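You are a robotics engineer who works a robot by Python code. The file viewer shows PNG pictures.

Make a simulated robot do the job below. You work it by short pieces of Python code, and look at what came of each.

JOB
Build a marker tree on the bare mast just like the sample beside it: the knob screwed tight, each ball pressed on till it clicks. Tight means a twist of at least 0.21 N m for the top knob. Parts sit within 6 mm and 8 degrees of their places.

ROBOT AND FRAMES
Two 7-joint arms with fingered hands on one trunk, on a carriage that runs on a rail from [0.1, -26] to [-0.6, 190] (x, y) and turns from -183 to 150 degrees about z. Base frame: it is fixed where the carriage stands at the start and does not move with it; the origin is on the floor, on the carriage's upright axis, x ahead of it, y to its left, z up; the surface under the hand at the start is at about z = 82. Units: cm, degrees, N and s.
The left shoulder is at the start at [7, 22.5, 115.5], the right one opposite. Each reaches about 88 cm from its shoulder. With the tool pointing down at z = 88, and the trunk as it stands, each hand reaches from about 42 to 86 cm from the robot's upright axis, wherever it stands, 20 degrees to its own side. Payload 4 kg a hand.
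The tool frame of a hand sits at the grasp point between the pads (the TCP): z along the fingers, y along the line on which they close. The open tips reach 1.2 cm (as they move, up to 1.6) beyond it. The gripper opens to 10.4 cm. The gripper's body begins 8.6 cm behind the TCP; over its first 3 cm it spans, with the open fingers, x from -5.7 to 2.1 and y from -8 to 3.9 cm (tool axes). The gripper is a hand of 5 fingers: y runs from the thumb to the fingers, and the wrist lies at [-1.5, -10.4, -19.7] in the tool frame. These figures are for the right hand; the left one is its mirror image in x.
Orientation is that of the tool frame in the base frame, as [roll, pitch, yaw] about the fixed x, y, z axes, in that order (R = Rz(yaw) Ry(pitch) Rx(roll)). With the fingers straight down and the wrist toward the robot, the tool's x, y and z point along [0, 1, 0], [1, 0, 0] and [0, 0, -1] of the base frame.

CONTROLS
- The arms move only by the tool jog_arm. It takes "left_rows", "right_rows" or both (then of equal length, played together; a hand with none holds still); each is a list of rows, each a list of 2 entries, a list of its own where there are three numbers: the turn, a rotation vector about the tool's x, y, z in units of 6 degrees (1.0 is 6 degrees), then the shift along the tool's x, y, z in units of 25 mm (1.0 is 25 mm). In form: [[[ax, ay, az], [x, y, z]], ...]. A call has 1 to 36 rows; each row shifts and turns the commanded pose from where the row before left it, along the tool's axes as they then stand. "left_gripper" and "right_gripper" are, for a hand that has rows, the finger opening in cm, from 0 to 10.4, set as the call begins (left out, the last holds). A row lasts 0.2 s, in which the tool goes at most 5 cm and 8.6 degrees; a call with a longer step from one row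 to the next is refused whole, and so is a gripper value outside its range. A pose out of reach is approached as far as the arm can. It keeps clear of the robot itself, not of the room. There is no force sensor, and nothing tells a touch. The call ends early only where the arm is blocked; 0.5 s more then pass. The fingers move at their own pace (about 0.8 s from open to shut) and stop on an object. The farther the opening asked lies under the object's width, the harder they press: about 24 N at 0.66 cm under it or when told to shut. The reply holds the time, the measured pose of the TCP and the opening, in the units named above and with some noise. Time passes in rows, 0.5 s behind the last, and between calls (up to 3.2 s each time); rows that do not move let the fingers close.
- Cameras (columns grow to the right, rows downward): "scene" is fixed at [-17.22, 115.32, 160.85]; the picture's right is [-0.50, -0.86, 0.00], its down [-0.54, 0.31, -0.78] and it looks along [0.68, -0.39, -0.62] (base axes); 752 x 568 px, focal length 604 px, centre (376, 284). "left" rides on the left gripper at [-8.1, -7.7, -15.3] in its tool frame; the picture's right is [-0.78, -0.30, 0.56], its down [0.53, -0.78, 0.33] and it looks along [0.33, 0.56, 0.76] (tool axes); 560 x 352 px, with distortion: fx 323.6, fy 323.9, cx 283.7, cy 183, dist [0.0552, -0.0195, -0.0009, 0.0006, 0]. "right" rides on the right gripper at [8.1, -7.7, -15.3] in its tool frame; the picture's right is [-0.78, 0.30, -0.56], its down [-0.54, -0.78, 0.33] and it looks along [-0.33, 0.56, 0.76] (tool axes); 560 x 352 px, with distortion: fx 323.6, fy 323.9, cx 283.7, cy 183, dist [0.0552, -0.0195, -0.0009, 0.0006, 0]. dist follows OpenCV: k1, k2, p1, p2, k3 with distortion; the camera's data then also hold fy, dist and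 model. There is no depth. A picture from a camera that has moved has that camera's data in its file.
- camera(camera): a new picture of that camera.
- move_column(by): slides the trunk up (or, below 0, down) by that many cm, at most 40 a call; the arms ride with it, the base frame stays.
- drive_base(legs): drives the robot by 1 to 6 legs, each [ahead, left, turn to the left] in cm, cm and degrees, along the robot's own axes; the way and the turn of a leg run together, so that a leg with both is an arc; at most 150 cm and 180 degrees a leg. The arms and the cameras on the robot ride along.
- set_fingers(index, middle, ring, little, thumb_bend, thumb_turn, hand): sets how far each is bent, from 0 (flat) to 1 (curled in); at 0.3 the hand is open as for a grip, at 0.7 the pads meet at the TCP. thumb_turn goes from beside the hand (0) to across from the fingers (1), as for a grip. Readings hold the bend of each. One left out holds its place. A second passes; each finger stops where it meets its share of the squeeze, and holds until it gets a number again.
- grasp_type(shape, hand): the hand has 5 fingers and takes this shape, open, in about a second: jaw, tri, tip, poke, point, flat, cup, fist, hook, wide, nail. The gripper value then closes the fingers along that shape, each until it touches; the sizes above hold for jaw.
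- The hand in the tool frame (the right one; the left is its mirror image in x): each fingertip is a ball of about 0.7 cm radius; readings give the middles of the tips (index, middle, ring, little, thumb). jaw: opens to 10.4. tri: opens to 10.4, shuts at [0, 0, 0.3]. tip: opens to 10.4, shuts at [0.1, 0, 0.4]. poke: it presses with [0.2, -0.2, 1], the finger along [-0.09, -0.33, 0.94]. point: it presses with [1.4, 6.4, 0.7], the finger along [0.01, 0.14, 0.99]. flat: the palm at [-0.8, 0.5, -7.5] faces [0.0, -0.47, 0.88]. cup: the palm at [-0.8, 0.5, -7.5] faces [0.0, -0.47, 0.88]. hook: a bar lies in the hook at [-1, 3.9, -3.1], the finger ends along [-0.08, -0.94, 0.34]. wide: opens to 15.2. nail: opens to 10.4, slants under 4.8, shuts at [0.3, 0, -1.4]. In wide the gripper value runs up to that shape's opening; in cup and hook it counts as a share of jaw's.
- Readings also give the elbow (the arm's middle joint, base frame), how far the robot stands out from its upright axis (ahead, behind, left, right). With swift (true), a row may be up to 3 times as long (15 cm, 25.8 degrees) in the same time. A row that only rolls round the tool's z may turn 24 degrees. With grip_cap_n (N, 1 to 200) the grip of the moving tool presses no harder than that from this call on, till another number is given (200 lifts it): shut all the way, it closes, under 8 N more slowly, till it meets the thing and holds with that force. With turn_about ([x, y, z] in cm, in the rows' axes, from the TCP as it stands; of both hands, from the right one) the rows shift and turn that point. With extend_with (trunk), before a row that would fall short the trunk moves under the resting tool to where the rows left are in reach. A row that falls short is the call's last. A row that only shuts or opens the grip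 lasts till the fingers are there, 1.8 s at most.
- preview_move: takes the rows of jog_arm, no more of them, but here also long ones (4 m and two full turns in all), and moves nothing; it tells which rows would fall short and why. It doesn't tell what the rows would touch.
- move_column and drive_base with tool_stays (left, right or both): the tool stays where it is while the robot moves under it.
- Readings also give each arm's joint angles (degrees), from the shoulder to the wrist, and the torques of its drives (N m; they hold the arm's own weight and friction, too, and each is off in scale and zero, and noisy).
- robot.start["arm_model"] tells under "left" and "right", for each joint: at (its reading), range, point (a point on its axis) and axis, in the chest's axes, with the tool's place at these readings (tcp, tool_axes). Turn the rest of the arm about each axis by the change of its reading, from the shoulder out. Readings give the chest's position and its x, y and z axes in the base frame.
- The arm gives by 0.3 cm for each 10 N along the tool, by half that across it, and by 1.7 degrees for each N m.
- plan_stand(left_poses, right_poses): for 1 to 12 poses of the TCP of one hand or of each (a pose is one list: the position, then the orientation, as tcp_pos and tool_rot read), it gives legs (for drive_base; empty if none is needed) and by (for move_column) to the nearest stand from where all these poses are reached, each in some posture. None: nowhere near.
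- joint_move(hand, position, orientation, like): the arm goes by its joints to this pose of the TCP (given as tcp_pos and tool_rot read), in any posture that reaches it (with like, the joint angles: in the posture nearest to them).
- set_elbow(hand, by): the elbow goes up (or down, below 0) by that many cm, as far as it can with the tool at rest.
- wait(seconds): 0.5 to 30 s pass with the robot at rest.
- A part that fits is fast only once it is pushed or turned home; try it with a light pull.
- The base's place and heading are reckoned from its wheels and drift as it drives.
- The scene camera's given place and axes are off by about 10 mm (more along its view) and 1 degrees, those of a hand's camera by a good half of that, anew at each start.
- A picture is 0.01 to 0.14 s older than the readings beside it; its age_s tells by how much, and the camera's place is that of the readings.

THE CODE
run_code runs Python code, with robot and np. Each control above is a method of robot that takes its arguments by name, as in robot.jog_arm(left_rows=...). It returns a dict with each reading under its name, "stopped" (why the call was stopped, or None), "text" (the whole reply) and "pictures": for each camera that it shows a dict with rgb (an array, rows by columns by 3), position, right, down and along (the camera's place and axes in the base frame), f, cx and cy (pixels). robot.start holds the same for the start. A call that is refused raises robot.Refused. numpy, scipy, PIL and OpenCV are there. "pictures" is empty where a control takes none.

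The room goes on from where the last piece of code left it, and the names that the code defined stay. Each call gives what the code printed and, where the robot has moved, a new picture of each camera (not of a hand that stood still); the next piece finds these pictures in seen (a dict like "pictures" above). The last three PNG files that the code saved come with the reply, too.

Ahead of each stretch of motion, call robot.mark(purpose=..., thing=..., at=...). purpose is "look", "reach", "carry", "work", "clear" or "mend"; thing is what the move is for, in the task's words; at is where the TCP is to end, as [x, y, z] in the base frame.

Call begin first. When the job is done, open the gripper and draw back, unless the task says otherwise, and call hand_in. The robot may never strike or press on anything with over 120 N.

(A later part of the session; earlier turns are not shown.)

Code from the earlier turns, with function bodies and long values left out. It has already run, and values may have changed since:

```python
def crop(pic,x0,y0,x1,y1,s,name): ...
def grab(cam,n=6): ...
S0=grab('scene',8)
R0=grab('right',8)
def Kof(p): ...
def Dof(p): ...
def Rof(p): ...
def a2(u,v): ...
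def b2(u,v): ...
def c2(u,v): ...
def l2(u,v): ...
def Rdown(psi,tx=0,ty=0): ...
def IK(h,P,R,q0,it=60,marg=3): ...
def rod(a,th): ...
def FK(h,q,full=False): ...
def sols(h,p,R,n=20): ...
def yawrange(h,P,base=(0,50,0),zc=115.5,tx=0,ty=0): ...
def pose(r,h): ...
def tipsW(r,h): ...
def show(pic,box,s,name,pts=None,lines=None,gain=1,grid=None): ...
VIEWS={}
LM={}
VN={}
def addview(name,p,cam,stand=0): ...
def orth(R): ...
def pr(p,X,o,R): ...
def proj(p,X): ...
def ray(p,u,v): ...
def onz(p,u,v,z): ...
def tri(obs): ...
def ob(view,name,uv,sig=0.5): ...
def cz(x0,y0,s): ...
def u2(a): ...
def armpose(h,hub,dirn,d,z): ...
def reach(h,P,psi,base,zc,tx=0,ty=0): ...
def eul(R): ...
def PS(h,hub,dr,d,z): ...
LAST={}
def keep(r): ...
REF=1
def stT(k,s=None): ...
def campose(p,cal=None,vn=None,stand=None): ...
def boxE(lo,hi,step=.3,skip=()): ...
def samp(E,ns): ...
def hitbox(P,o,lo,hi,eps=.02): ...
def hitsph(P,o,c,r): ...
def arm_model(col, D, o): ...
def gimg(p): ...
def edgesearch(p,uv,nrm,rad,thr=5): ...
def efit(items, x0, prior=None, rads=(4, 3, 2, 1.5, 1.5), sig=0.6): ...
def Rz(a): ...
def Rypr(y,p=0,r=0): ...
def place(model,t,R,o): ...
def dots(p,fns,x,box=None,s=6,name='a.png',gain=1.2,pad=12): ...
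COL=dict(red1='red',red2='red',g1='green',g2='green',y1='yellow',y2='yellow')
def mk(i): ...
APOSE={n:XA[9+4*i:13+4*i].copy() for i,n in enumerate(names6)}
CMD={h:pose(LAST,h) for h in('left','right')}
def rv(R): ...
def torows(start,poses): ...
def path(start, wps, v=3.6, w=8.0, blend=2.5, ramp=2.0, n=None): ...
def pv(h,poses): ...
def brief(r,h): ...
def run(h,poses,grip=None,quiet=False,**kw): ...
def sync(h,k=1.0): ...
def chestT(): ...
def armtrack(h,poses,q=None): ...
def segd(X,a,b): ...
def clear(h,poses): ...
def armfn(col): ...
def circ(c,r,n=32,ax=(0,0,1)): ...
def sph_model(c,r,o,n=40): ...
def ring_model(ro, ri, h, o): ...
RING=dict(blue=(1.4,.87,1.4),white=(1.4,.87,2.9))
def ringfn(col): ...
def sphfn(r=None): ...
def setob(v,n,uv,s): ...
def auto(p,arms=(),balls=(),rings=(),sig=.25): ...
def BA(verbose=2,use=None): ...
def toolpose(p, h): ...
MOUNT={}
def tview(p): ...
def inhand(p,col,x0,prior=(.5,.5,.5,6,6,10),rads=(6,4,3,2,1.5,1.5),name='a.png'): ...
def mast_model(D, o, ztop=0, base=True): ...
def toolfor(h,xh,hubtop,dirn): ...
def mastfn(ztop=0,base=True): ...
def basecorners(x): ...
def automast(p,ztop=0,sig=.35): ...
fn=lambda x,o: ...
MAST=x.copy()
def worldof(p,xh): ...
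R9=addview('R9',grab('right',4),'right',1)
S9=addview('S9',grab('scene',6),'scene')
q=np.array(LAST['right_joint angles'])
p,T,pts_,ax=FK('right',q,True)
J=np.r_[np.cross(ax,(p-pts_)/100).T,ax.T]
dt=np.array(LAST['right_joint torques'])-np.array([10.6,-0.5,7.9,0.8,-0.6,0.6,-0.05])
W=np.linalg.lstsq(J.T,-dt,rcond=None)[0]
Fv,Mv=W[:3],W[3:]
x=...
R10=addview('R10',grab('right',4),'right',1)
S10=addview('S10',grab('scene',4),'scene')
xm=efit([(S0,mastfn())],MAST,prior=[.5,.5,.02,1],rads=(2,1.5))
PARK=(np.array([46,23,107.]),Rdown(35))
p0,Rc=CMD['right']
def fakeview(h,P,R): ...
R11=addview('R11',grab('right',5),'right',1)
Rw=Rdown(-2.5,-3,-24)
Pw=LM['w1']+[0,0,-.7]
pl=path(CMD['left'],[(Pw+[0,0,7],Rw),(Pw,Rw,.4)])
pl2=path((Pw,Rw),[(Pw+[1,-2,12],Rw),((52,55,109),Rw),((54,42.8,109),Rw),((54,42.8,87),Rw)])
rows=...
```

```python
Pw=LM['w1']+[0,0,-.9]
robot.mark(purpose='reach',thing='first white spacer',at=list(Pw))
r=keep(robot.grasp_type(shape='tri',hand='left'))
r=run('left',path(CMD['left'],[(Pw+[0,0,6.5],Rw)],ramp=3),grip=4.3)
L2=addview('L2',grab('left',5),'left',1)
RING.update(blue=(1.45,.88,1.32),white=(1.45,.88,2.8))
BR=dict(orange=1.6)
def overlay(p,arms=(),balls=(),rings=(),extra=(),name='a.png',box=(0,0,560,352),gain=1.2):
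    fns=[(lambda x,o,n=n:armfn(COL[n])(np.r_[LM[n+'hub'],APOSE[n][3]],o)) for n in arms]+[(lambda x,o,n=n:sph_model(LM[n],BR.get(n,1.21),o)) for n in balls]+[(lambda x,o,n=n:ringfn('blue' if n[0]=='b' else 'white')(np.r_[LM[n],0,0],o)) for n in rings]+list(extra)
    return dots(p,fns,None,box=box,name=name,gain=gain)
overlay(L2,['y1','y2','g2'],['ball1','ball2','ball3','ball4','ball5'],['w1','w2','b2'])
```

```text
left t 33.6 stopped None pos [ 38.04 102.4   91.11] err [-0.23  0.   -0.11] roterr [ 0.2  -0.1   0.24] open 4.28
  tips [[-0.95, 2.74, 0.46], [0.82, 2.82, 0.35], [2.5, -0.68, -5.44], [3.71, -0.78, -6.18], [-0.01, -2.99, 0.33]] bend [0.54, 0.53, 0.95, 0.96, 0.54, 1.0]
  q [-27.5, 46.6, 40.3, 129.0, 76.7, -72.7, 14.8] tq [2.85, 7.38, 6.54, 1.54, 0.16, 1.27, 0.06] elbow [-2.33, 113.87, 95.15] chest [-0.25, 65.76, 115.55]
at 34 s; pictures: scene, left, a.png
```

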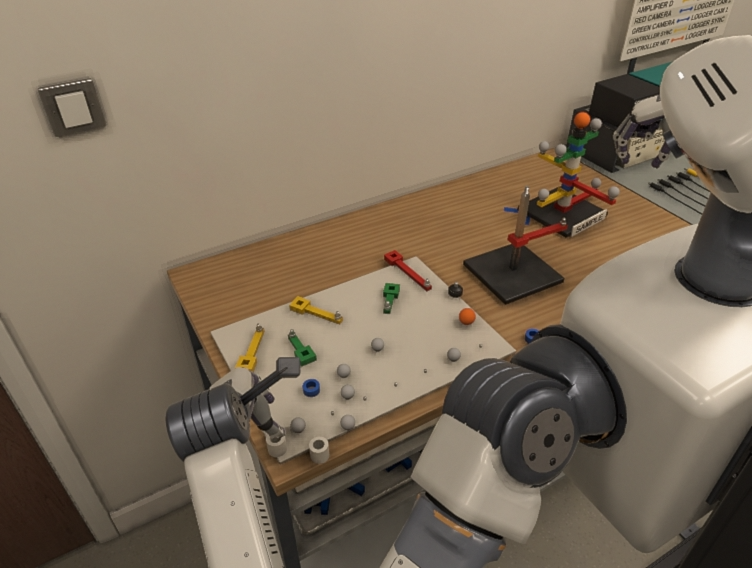

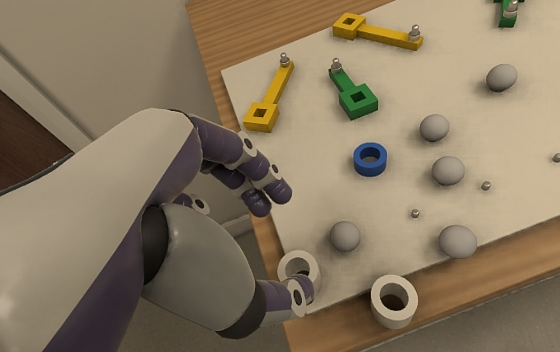

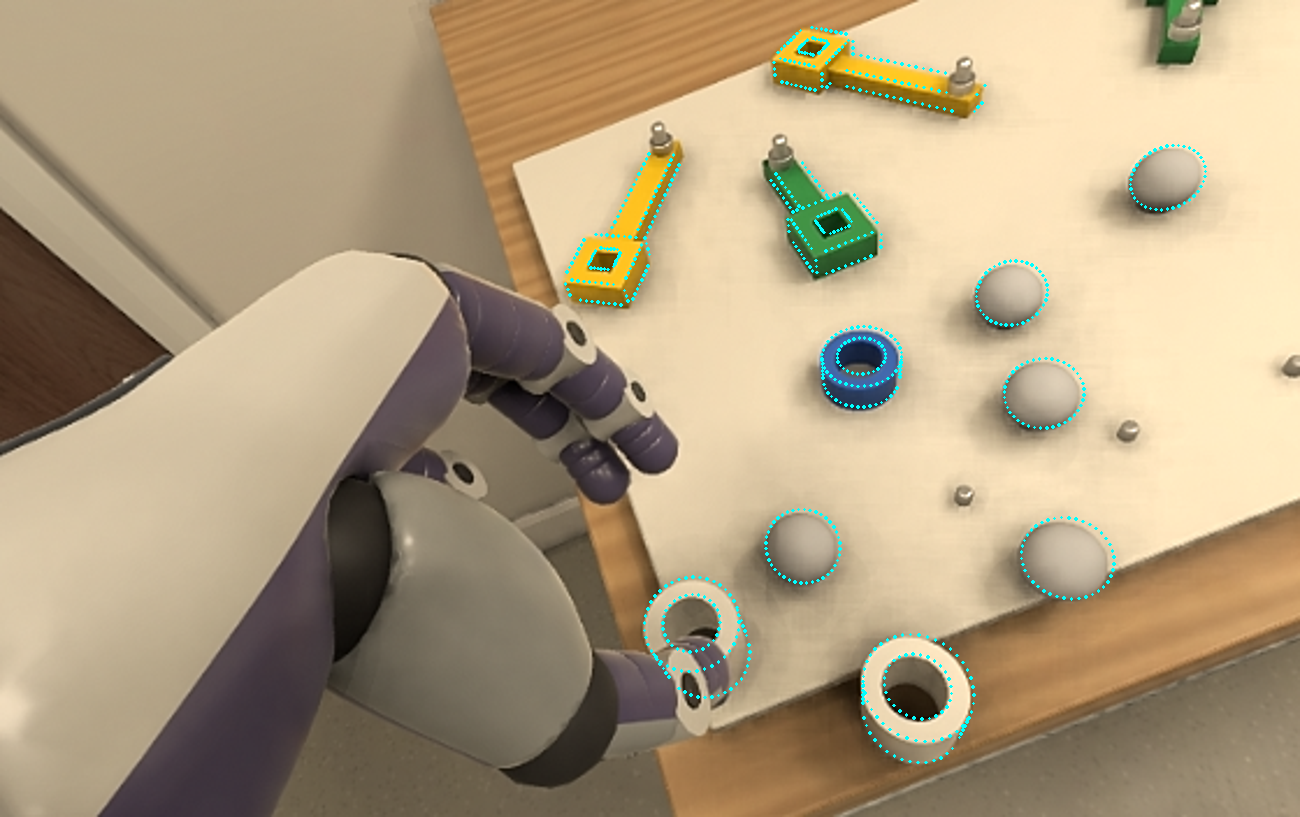

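```python
auto(L2,['y1','y2','g2'],['ball1','ball2','ball3','ball4','ball5'],['w1','w2','b2'])
automast(R11);automast(R10)
BA(1);print(LM['w1'],VN['L2'])
MAST[:3]=np.mean([LM['bc%d'%i] for i in range(4)],0);print(MAST)
sync('left',.6)
Pw=LM['w1']+[0,0,-.9]
r=run('left',path(CMD['left'],[(Pw+[0,0,2.5],Rw,.6),(Pw,Rw,.3)]))
L3=addview('L3',grab('left',4),'left',1)
x=efit([(L3,ringfn('white'))],np.r_[LM['w1'],0,0],prior=[.5,.5,.1,1,1]);print(x)
def ringhand(p,col,x0,Rg,prior=(.5,.5,.5,8,8),rads=(6,4,3,2,1.5,1.5),name='a.png',box=(200,150,380,330)):
    # Rg: nominal ring frame in the tool frame
    q=tview(p);fn=lambda x,o: place(lambda ol:ring_model(*RING[col],ol),x[:3],Rg@Rypr(0,*x[3:5]),o)
    x=efit([(q,fn)],x0,prior=prior,rads=rads);print('ring in hand',x,'sd',efit.sd,'rms',round(efit.rms,2),efit.n)
    if name:dots(q,[fn],x,box=box,name=name,s=6)
    return x
Rg=Rw.T
xr=ringhand(L3,'white',np.r_[Rg@[0,0,.9],0,0],Rg);print('offset world',Rg.T@xr[:3])
```

```text
L2 [('y1', 0.17, 128.0, -147.7), ('y2', 0.13, 130.0, -37.3), ('g2', 0.13, 107.0, -0.2), ('ball1', 0.17, 44.0, 1.21), ('ball2', 0.18, 44.0, 1.21), ('ball3', 0.15, 44.0, 1.2), ('ball4', 0.17, 43.0, 1.16), ('ball5', 0.1, 43.0, 1.2), ('w1', 0.18, 84.0), ('w2', 0.15, 100.0), ('b2', 0.16, 102.0)]
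R11 mast [54.27 42.72 83.34 -2.56] 0.22 197
R10 mast [54.21 42.84 83.63 -2.44] 0.1 113
{'scene': array([-0.53,  0.54, -1.06,  0.84,  0.57, -0.27]), 'left': array([ 0.05,  0.19,  0.3 ,  0.19, -0.16,  0.03]), 'right': array([-0.63, -0.09,  0.54, -0.66, -0.21, -0.14])} {0: array([-0.08,  0.  ,  0.02]), 1: array([0., 0., 0.])} cost 33.8 370
sd [0.18 0.2  0.16 0.11 0.1  0.07 0.08 0.08 0.08 0.12 0.11 0.1  0.06 0.06 0.07 0.12 0.1  0.08 0.11 0.14 0.12]
[('R0', 'tr2', [0.6, 1.4]), ('R2', 'tr0_2', [-1.3, -0.3])]
[ 38.25 102.39  85.53] [-0.   -0.02  0.05  0.02  0.03  0.04]
[54.19 42.81 83.47 -2.63]
left t 35.3 stopped None pos [ 38.22 102.42  84.55] err [-0.03  0.03 -0.08] roterr [ 0.3  -0.01 -0.2 ] open 4.28
  tips [[-0.95, 2.74, 0.46], [0.82, 2.82, 0.35], [2.5, -0.68, -5.44], [3.71, -0.78, -6.18], [-0.01, -2.99, 0.33]] bend [0.54, 0.53, 0.95, 0.96, 0.54, 1.0]
  q [-29.1, 41.7, 33.3, 124.4, 72.1, -66.1, 7.0] tq [3.73, 6.87, 5.91, 1.96, 0.36, 1.26, 0.02] elbow [-3.66, 111.71, 93.15] chest [-0.27, 65.76, 115.54]
[ 38.27 102.35  85.45  -0.18   0.02]
ring in hand [-0.32  0.18 -0.73  0.05 -0.18] sd [0.03 0.03 0.05 0.45 0.44] rms 0.16 98
offset world [0.15 0.01 0.81]
at 35 s; pictures: scene, left, a.png
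```

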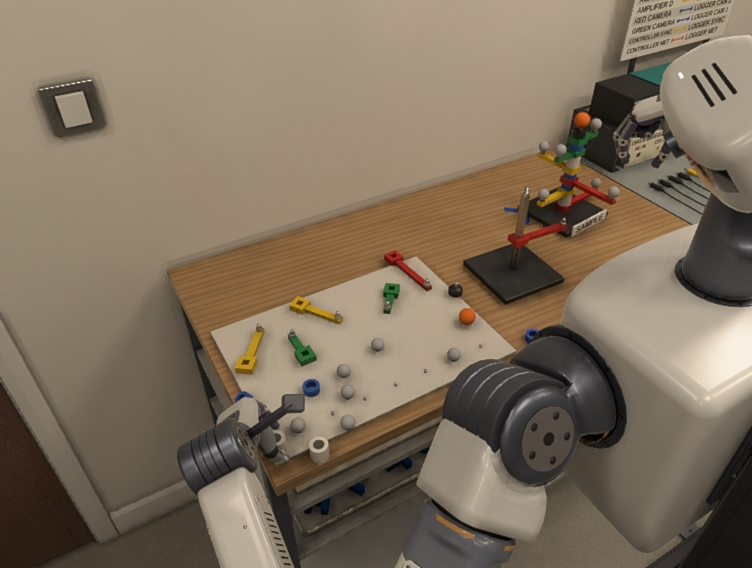

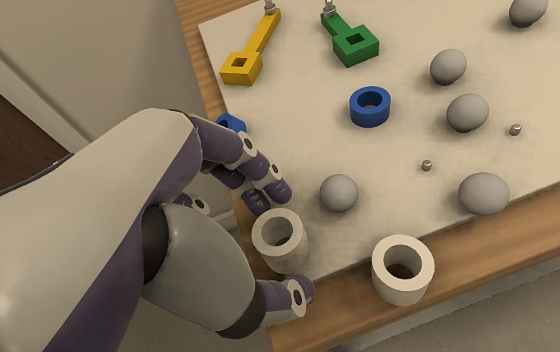

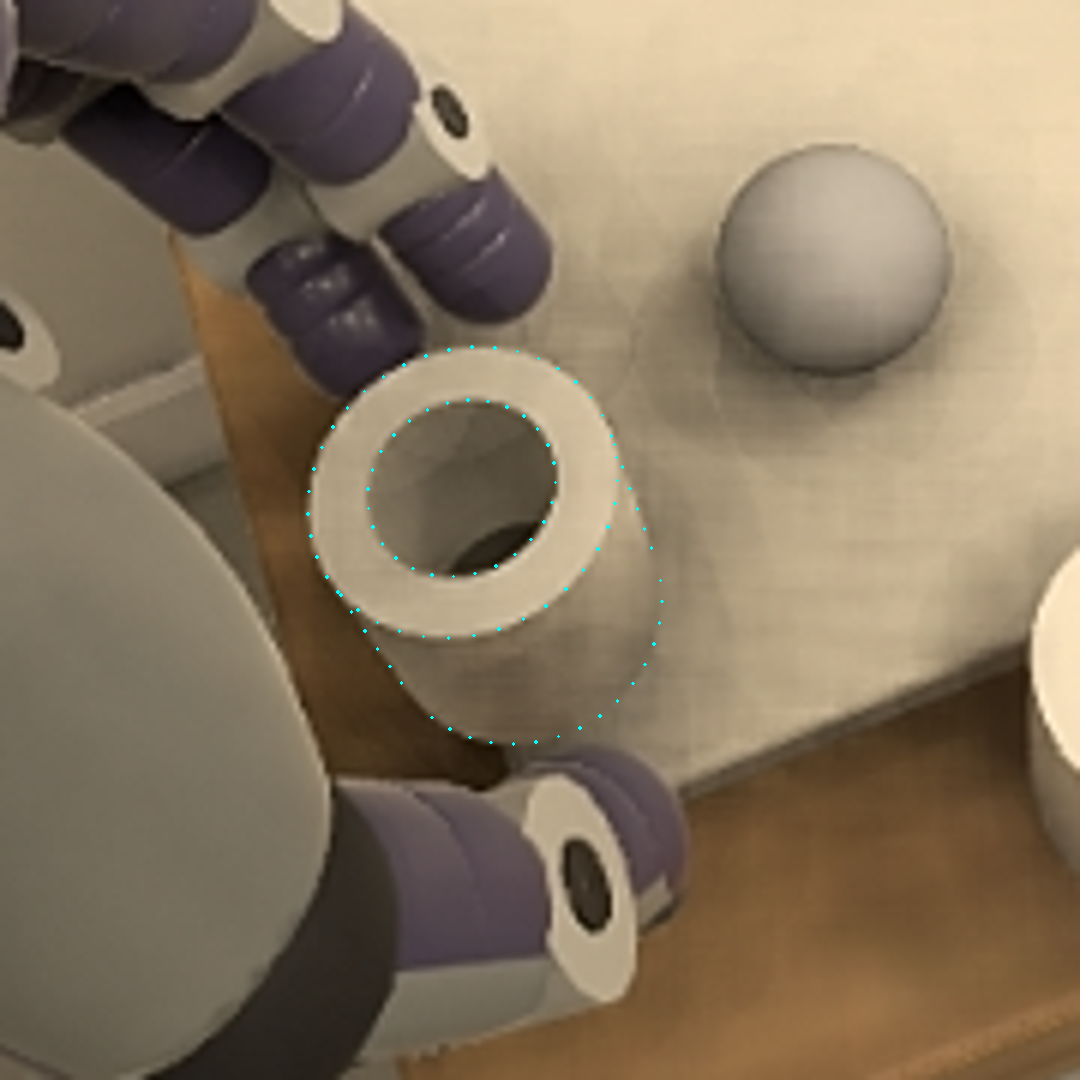

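```python
r=run('left',[CMD['left']],grip=0,grip_cap_n=12)
robot.mark(purpose='carry',thing='first white spacer',at=[54.2,42.8,86.7])
p0,Rc=CMD['left']
r=run('left',path(CMD['left'],[(p0+[0,0,5],Rc,.5)]))
L4=addview('L4',grab('left',4),'left',1)
xr=ringhand(L4,'white',xr,Rg);print('offset world',Rg.T@xr[:3])
```

```text
left t 37.1 stopped None pos [ 38.22 102.42  84.55] err [-0.03  0.03 -0.08] roterr [ 0.3  -0.01 -0.2 ] open 2.0
  tips [[-0.99, 1.54, 0.36], [0.91, 1.67, 0.45], [2.5, -0.71, -5.97], [3.58, -0.81, -6.67], [-0.16, -1.88, 0.23]] bend [0.63, 0.63, 0.98, 0.99, 0.61, 1.0]
  q [-29.1, 41.7, 33.3, 124.5, 72.1, -66.1, 7.0] tq [2.7, 7.3, 6.2, 2.25, 0.46, 1.14, 0.07] elbow [-3.66, 111.71, 93.15] chest [-0.27, 65.76, 115.54]
left t 38.5 stopped None pos [ 38.33 102.43  89.59] err [ 0.08  0.04 -0.04] roterr [-0.1  0.  -0.1] open 1.99
  tips [[-0.99, 1.54, 0.36], [0.91, 1.67, 0.45], [2.47, -0.51, -6.57], [3.67, -0.53, -7.1], [-0.16, -1.88, 0.23]] bend [0.63, 0.62, 1.0, 1.0, 0.61, 1.0]
  q [-27.6, 45.7, 38.2, 127.7, 75.9, -71.2, 12.9] tq [4.18, 8.22, 5.89, 1.58, 0.4, 1.07, 0.05] elbow [-2.53, 113.57, 94.69] chest [-0.27, 65.76, 115.54]
ring in hand [-0.25  0.2  -0.83  0.52 -3.14] sd [0.04 0.04 0.07 0.72 0.56] rms 0.14 91
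offset world [0.16 0.11 0.87]
at 38 s; pictures: scene, left, a.png
```

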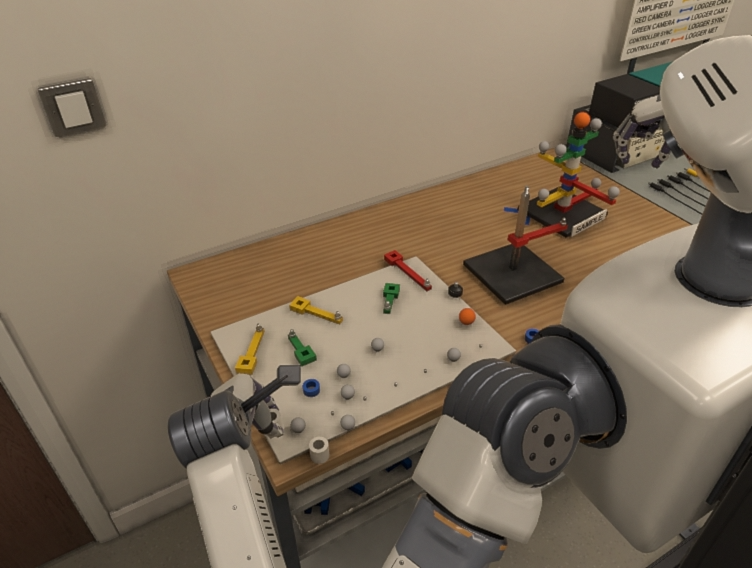

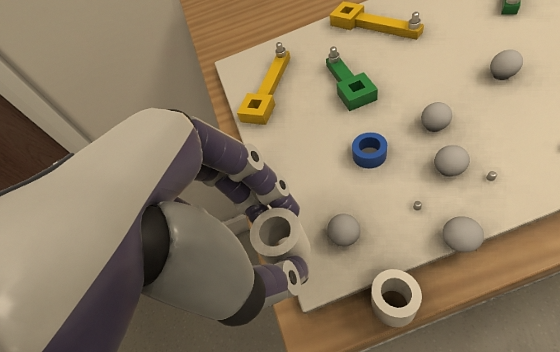

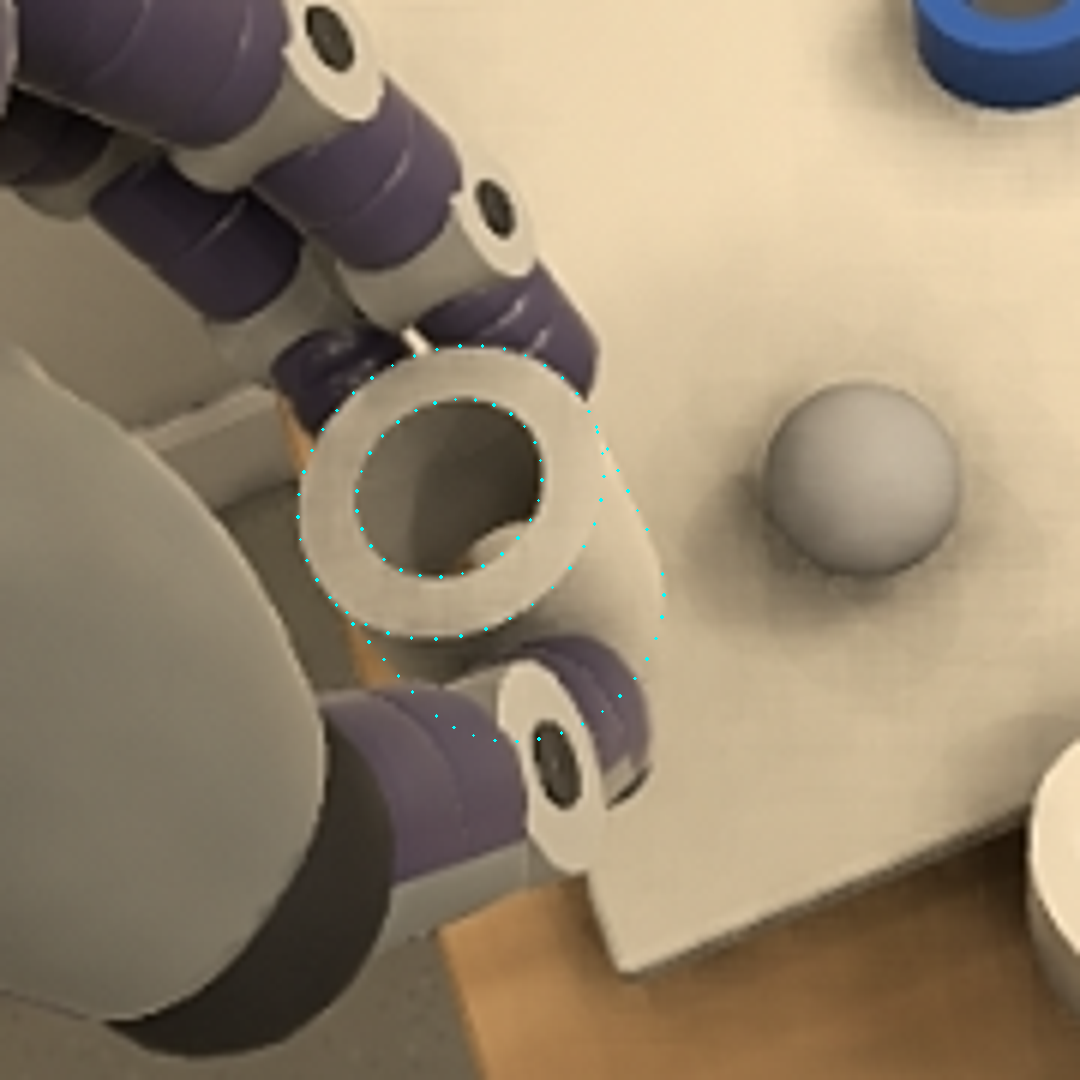

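```python
off=np.array([.14,.01,0])
Pt=np.array([MAST[0],MAST[1],107.5])-off
pl=path(CMD['left'],[((43,90,102),Rw),((Pt[0]-1,Pt[1]+9,108),Rw),(Pt,Rw,.8)],v=4,ramp=3)
clear('left',pl)
r=run('left',pl)
L5=addview('L5',grab('left',5),'left',1);S5=addview('S5',grab('scene',4),'scene')
xr=ringhand(L5,'white',xr,Rg,name=None)
def ringworld(p,xr,Rg,col):
    o,R=campose(p);ot,Rt=campose(tview(p));A=R.T@Rt;top=A@(xr[:3]-ot)+o;ax=A@Rg@Rypr(0,*xr[3:5])[:,2]
    return top,top-RING[col][2]*ax,ax
print(ringworld(L5,xr,Rg,'white'))
xm=efit([(L5,mastfn(9))],MAST,prior=[.5,.5,.02,1],rads=(4,3,2,1.5));print(xm,efit.sd,efit.rms)
dots(L5,[mastfn(9)],xm,box=(200,130,560,352),name='a.png',gain=1.3)
```

```text
arm axis clearance {'mast': np.float64(25.9), 's_top': np.float64(45.6), 's_gL': np.float64(44.0)} allok True q end [ 77. -10. -60.  84.  35. -91.  82.] elbow [ 39.21  80.42 109.16]
left t 43.3 stopped None pos [ 53.83  42.87 107.49] err [-0.22  0.07 -0.01] roterr [-0.09  0.19 -0.28] open 2.06
  tips [[-0.93, 1.43, 0.33], [0.79, 1.58, 0.43], [2.56, -0.48, -6.64], [3.66, -0.5, -7.05], [0.0, -1.91, 0.28]] bend [0.65, 0.63, 1.0, 1.0, 0.61, 1.0]
  q [88.6, -5.6, -72.9, 84.2, 48.1, -82.3, 91.9] tq [23.41, -0.38, 8.88, -0.32, -1.1, 0.85, 0.03] elbow [40.58, 83.26, 115.04] chest [-0.21, 65.8, 115.38]
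ring in hand [-0.18  0.12 -0.91 -0.64 -4.46] sd [0.03 0.03 0.06 0.61 0.45] rms 0.15 96
(array([ 53.97,  42.94, 108.35]), array([ 54.  ,  42.72, 105.56]), array([-0.01,  0.08,  1.  ]))
[54.35 42.76 83.47 -2.17] [0.03 0.01 0.02 0.34] 0.22794740566886512
at 43 s; pictures: scene, left, a.png
```

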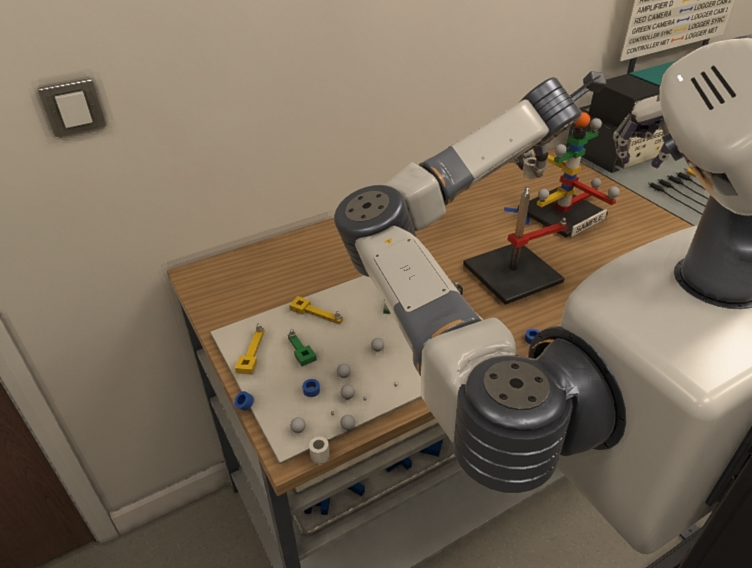

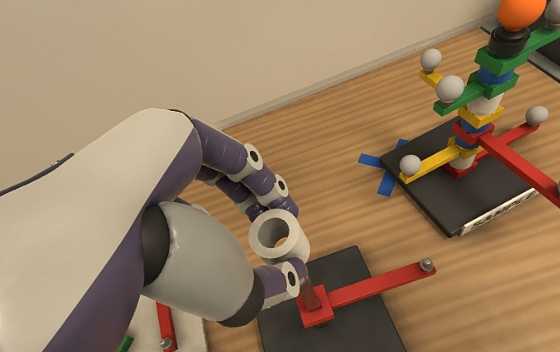

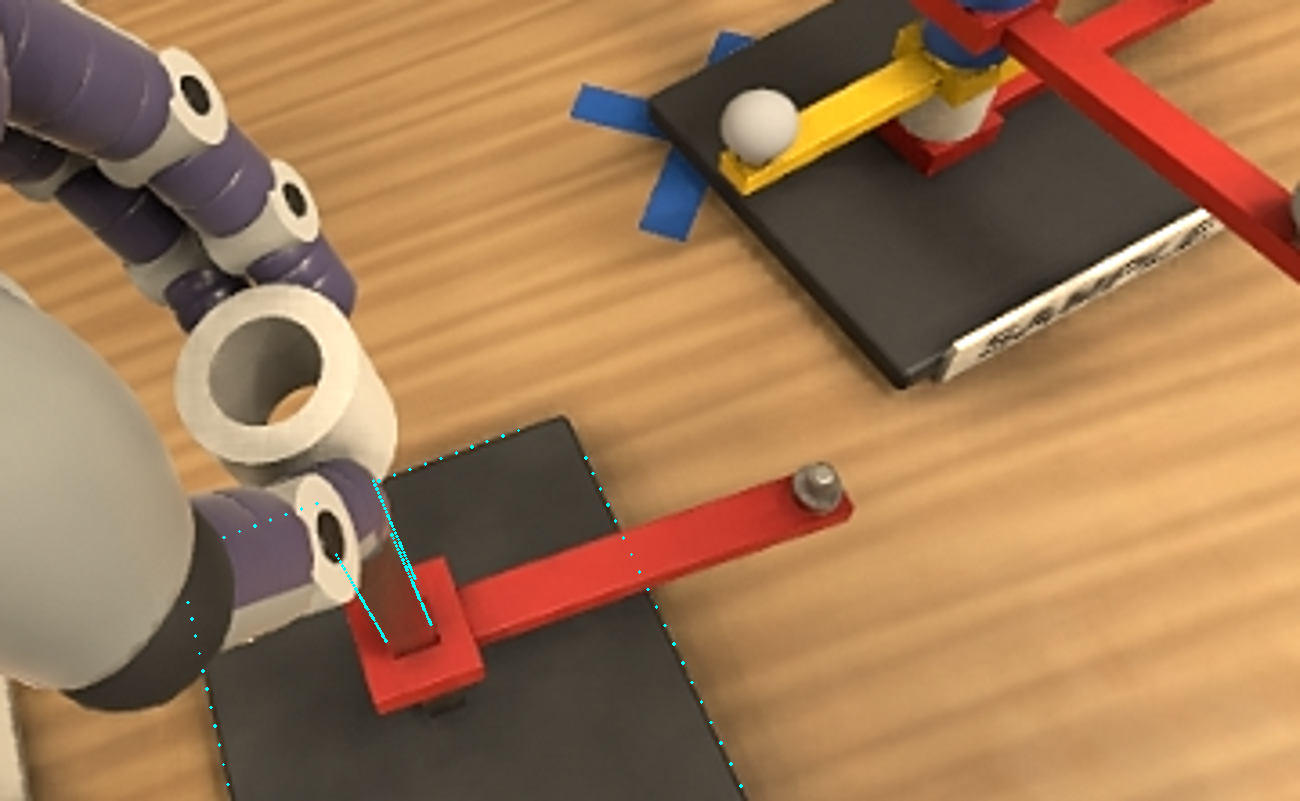

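```python
automast(L5,9)
for n in('s_yL','s_gL','s_gR'):BR[n]=1.21
auto(L5,[],['s_yL','s_gL']);auto(R0,[],['s_yL','s_gL','s_gR','s_rF','s_orange']);auto(S0,[],['s_yL','s_gL','s_gR','s_rF','s_orange'])
BA(1);MAST[:3]=np.mean([LM['bc%d'%i] for i in range(4)],0);print(MAST,VN['L5'],LM['mtop'])
xr=ringhand(L5,'white',xr,Rg,name=None);top,bot,ax=ringworld(L5,xr,Rg,'white');print(top,bot)
d=np.r_[MAST[:2]-(.35*top+.65*bot)[:2],0];print(d)
p0,Rc=CMD['left']
r=run('left',path(CMD['left'],[(p0+d+[0,0,-1.8],Rc,.3),(p0+d+[0,0,104.5-top[2]],Rc,.2)]))
L6=addview('L6',grab('left',5),'left',1);R12=addview('R12',grab('right',5),'right',1)
VN['R12']=VN['R11']+np.r_[np.array(R11['position'])-R12['position'],0,0,0];print(R11['position'],R12['position'])
xr=ringhand(L6,'white',xr,Rg,name='a.png');top,bot,ax=ringworld(L6,xr,Rg,'white');print(top,bot)
print(efit([(L6,mastfn(9))],MAST,prior=[.5,.5,.02,1],rads=(4,3,2,1.5)))
dots(R12,[mastfn(9),lambda x,o:ringfn('white')(np.r_[top,xr[3:]],o)],MAST,box=(160,0,280,100),s=9,name='b.png')
```

```text
L5 mast [54.31 42.76 83.57 -2.22] 0.19 117
L5 [('s_yL', 0.15, 44.0, 1.18), ('s_gL', 0.14, 43.0, 1.17)]
R0 [('s_yL', 0.17, 44.0, 1.12), ('s_gL', 0.16, 41.0, 1.1), ('s_gR', 0.11, 43.0, 1.09), ('s_rF', 0.17, 44.0, 1.17), ('s_orange', 0.15, 44.0, 1.57)]
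S0 [('s_yL', 0.19, 44.0, 1.21), ('s_gL', 0.25, 43.0, 1.23), ('s_gR', 0.27, 44.0, 1.24), ('s_rF', 0.2, 44.0, 1.23), ('s_orange', 0.14, 43.0, 1.6)]
{'scene': array([-0.44,  0.52, -1.1 ,  0.85,  0.62, -0.24]), 'left': array([ 0.05,  0.18,  0.26,  0.26, -0.15,  0.05]), 'right': array([-0.63, -0.09,  0.55, -0.7 , -0.2 , -0.11])} {0: array([-0.04, -0.01,  0.01]), 1: array([0., 0., 0.])} cost 35.2 384
sd [0.16 0.19 0.15 0.1  0.09 0.06 0.07 0.07 0.07 0.1  0.1  0.08 0.06 0.06 0.07 0.11 0.1  0.07 0.1  0.13 0.11]
[('R0', 'tr2', [0.6, 1.6]), ('R2', 'tr0_2', [-1.3, -0.2])]
[54.22 42.8  83.45 -2.63] [-0.02  0.   -0.   -0.01 -0.04  0.01] [ 54.1   42.85 103.01]
ring in hand [-0.19  0.08 -0.94 -0.59 -4.45] sd [0.03 0.03 0.06 0.61 0.45] rms 0.15 96
[ 53.89  42.95 108.37] [ 53.92  42.73 105.58]
[ 0.31 -0.    0.  ]
left t 45.1 stopped None pos [ 54.27  42.83 103.56] err [-0.09  0.03 -0.07] roterr [-0.19  0.19 -0.28] open 2.09
  tips [[-0.91, 1.5, 0.41], [0.79, 1.58, 0.43], [2.56, -0.48, -6.64], [3.66, -0.5, -7.05], [0.0, -1.91, 0.28]] bend [0.64, 0.63, 1.0, 1.0, 0.61, 1.0]
  q [94.1, -3.2, -86.3, 85.1, 53.3, -71.8, 100.2] tq [23.52, 0.37, 8.9, -1.33, -1.11, 0.54, 0.04] elbow [40.39, 84.36, 117.96] chest [-0.18, 65.79, 115.56]
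[ 35.04  25.22 122.16] [ 35.03  25.25 122.17]
ring in hand [-0.23  0.09 -0.94  0.39 -3.8 ] sd [0.03 0.03 0.06 0.53 0.51] rms 0.16 96
[ 54.3   42.83 104.47] [ 54.29  42.64 101.68]
[54.25 42.7  83.45 -2.33]
at 45 s; pictures: scene, left, a.png, b.png
```

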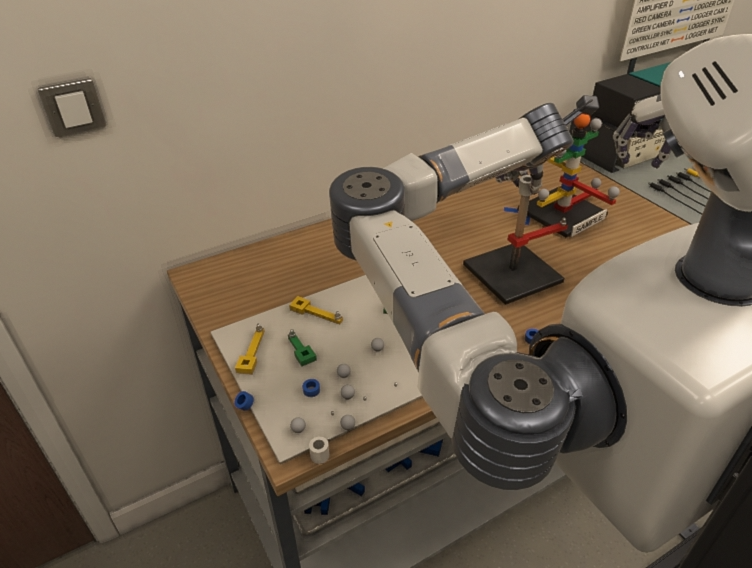

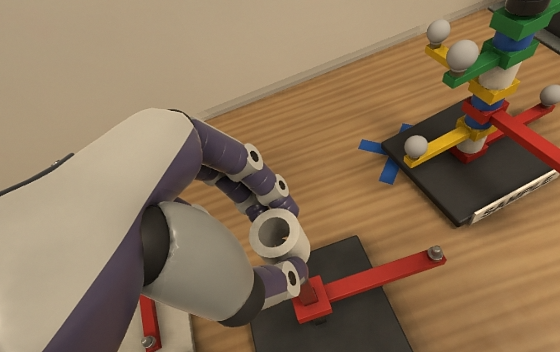

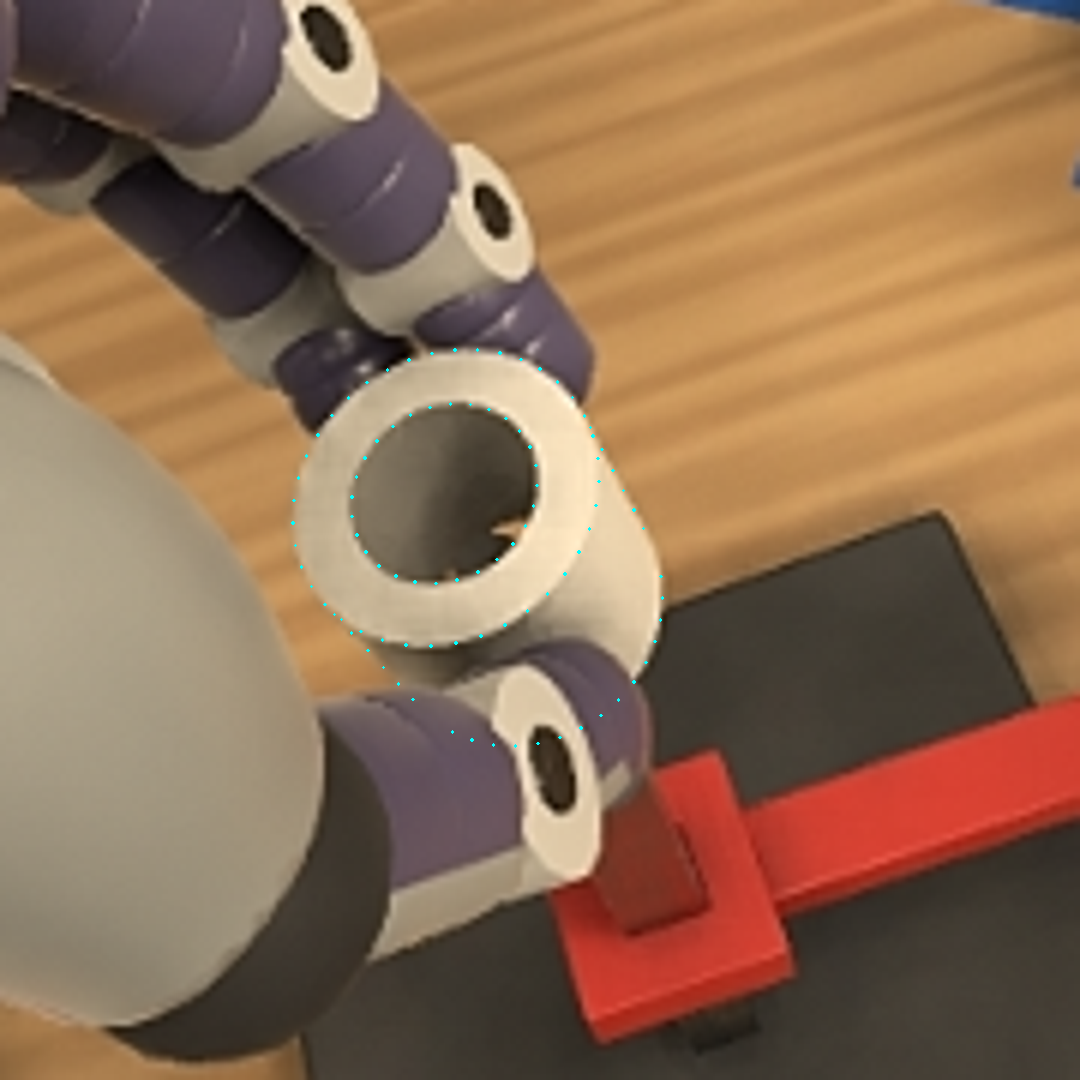

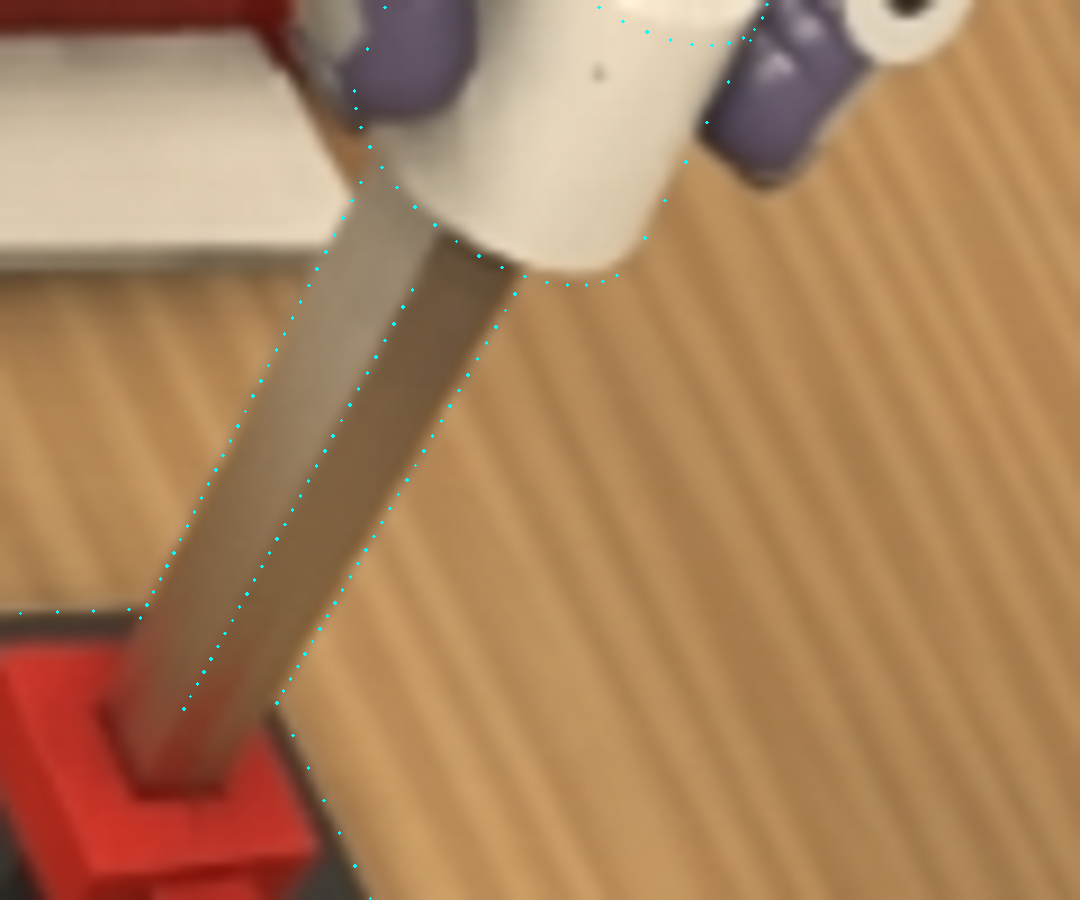

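```python
p0,Rc=CMD['left']
r=run('left',path(CMD['left'],[(p0+[0,0,-1.6],Rc,.13),((p0[0],p0[1],97.0),Rc,.25)]))
L7=addview('L7',grab('left',4),'left',1);R13=addview('R13',grab('right',4),'right',1);S7=addview('S7',grab('scene',4),'scene')
xr=ringhand(L7,'white',xr,Rg,name=None);top,bot,ax=ringworld(L7,xr,Rg,'white');print(top,bot)
show(R13,(140,0,330,130),6,'a.png',gain=1.3);show(S7,(470,130,600,260),8,'b.png',gain=1.3)
```

```text
left t 47.8 stopped None pos [54.11 42.82 96.9 ] err [-0.25  0.02 -0.1 ] roterr [-0.19  0.19 -0.28] open 2.08
  tips [[-0.91, 1.5, 0.41], [0.79, 1.58, 0.43], [2.56, -0.48, -6.64], [3.66, -0.5, -7.05], [0.0, -1.91, 0.28]] bend [0.64, 0.63, 1.0, 1.0, 0.61, 1.0]
  q [88.1, -3.1, -91.2, 85.7, 46.4, -68.2, 103.9] tq [23.51, -0.58, 8.68, -0.61, -1.15, 0.47, 0.1] elbow [40.48, 84.63, 114.43] chest [-0.26, 65.76, 115.81]
ring in hand [-0.25  0.09 -0.93  0.15 -3.11] sd [0.03 0.03 0.06 0.6  0.44] rms 0.12 78
[54.32 42.76 97.81] [54.31 42.6  95.02]
at 48 s; pictures: scene, left, a.png, b.png
```

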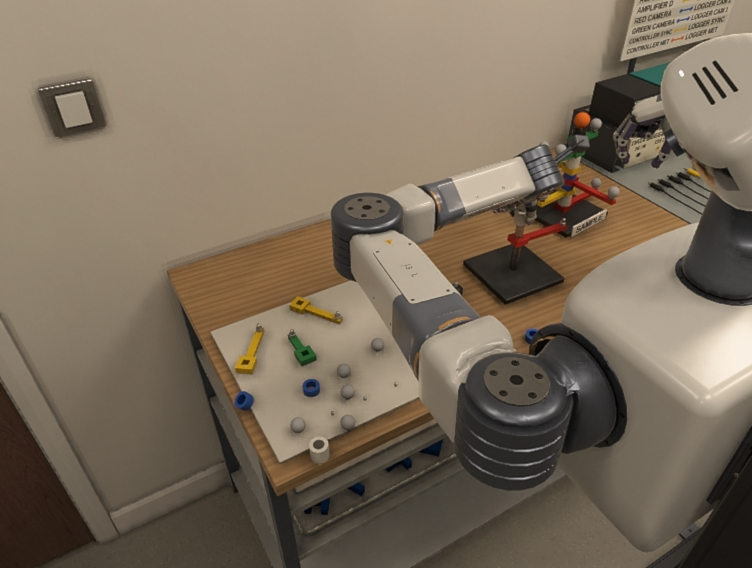

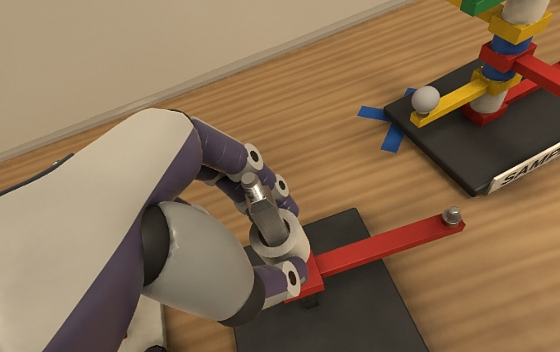

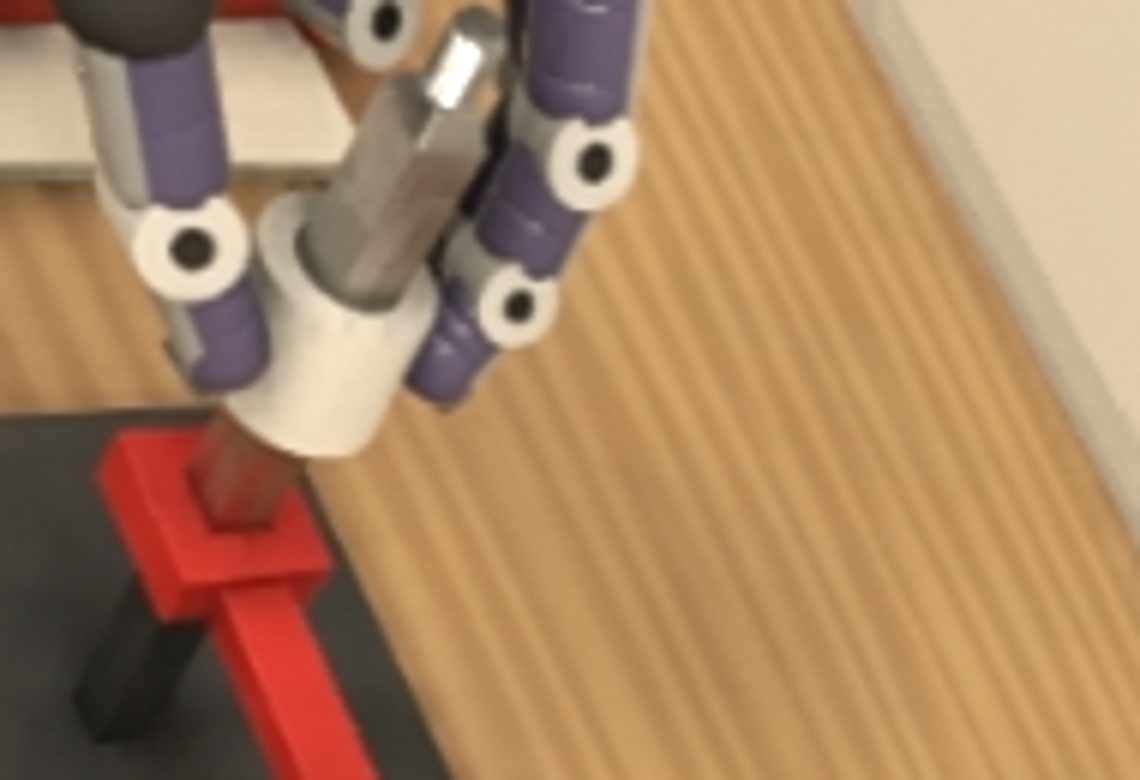

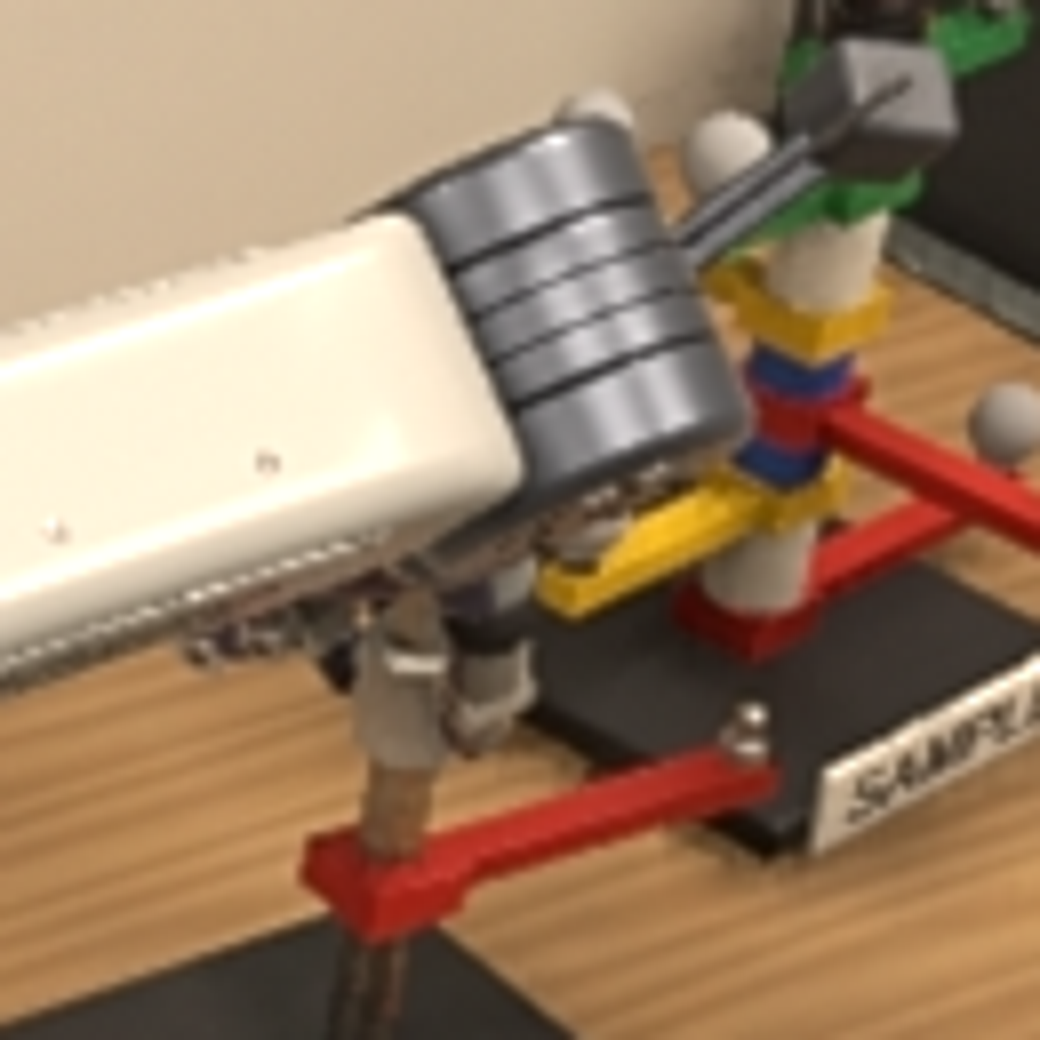

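```python
p0,Rc=CMD['left']
r=run('left',path(CMD['left'],[((p0[0],p0[1],92.4),Rc,.2)]))
L8=addview('L8',grab('left',4),'left',1);R14=addview('R14',grab('right',4),'right',1)
xr=ringhand(L8,'white',xr,Rg,name=None);top,bot,ax=ringworld(L8,xr,Rg,'white');print(top,bot)
show(R14,(120,0,330,150),6,'a.png',gain=1.3)
```

```text
left t 49.8 stopped None pos [54.19 42.83 92.31] err [-0.17  0.03 -0.09] roterr [-0.19  0.19 -0.28] open 2.08
  tips [[-0.91, 1.5, 0.41], [0.79, 1.58, 0.43], [2.56, -0.48, -6.64], [3.66, -0.5, -7.05], [0.0, -1.91, 0.28]] bend [0.64, 0.63, 1.0, 1.0, 0.61, 1.0]
  q [81.9, -3.2, -91.9, 84.7, 40.2, -67.1, 104.0] tq [23.69, -0.82, 8.92, 0.04, -1.15, 0.48, 0.04] elbow [40.19, 84.45, 110.83] chest [-0.21, 65.83, 115.46]
ring in hand [-0.25  0.09 -0.92  0.61 -3.  ] sd [0.04 0.03 0.07 0.6  0.47] rms 0.1 78
[54.32 42.94 93.23] [54.29 42.79 90.43]
at 50 s; pictures: scene, left, a.png
```

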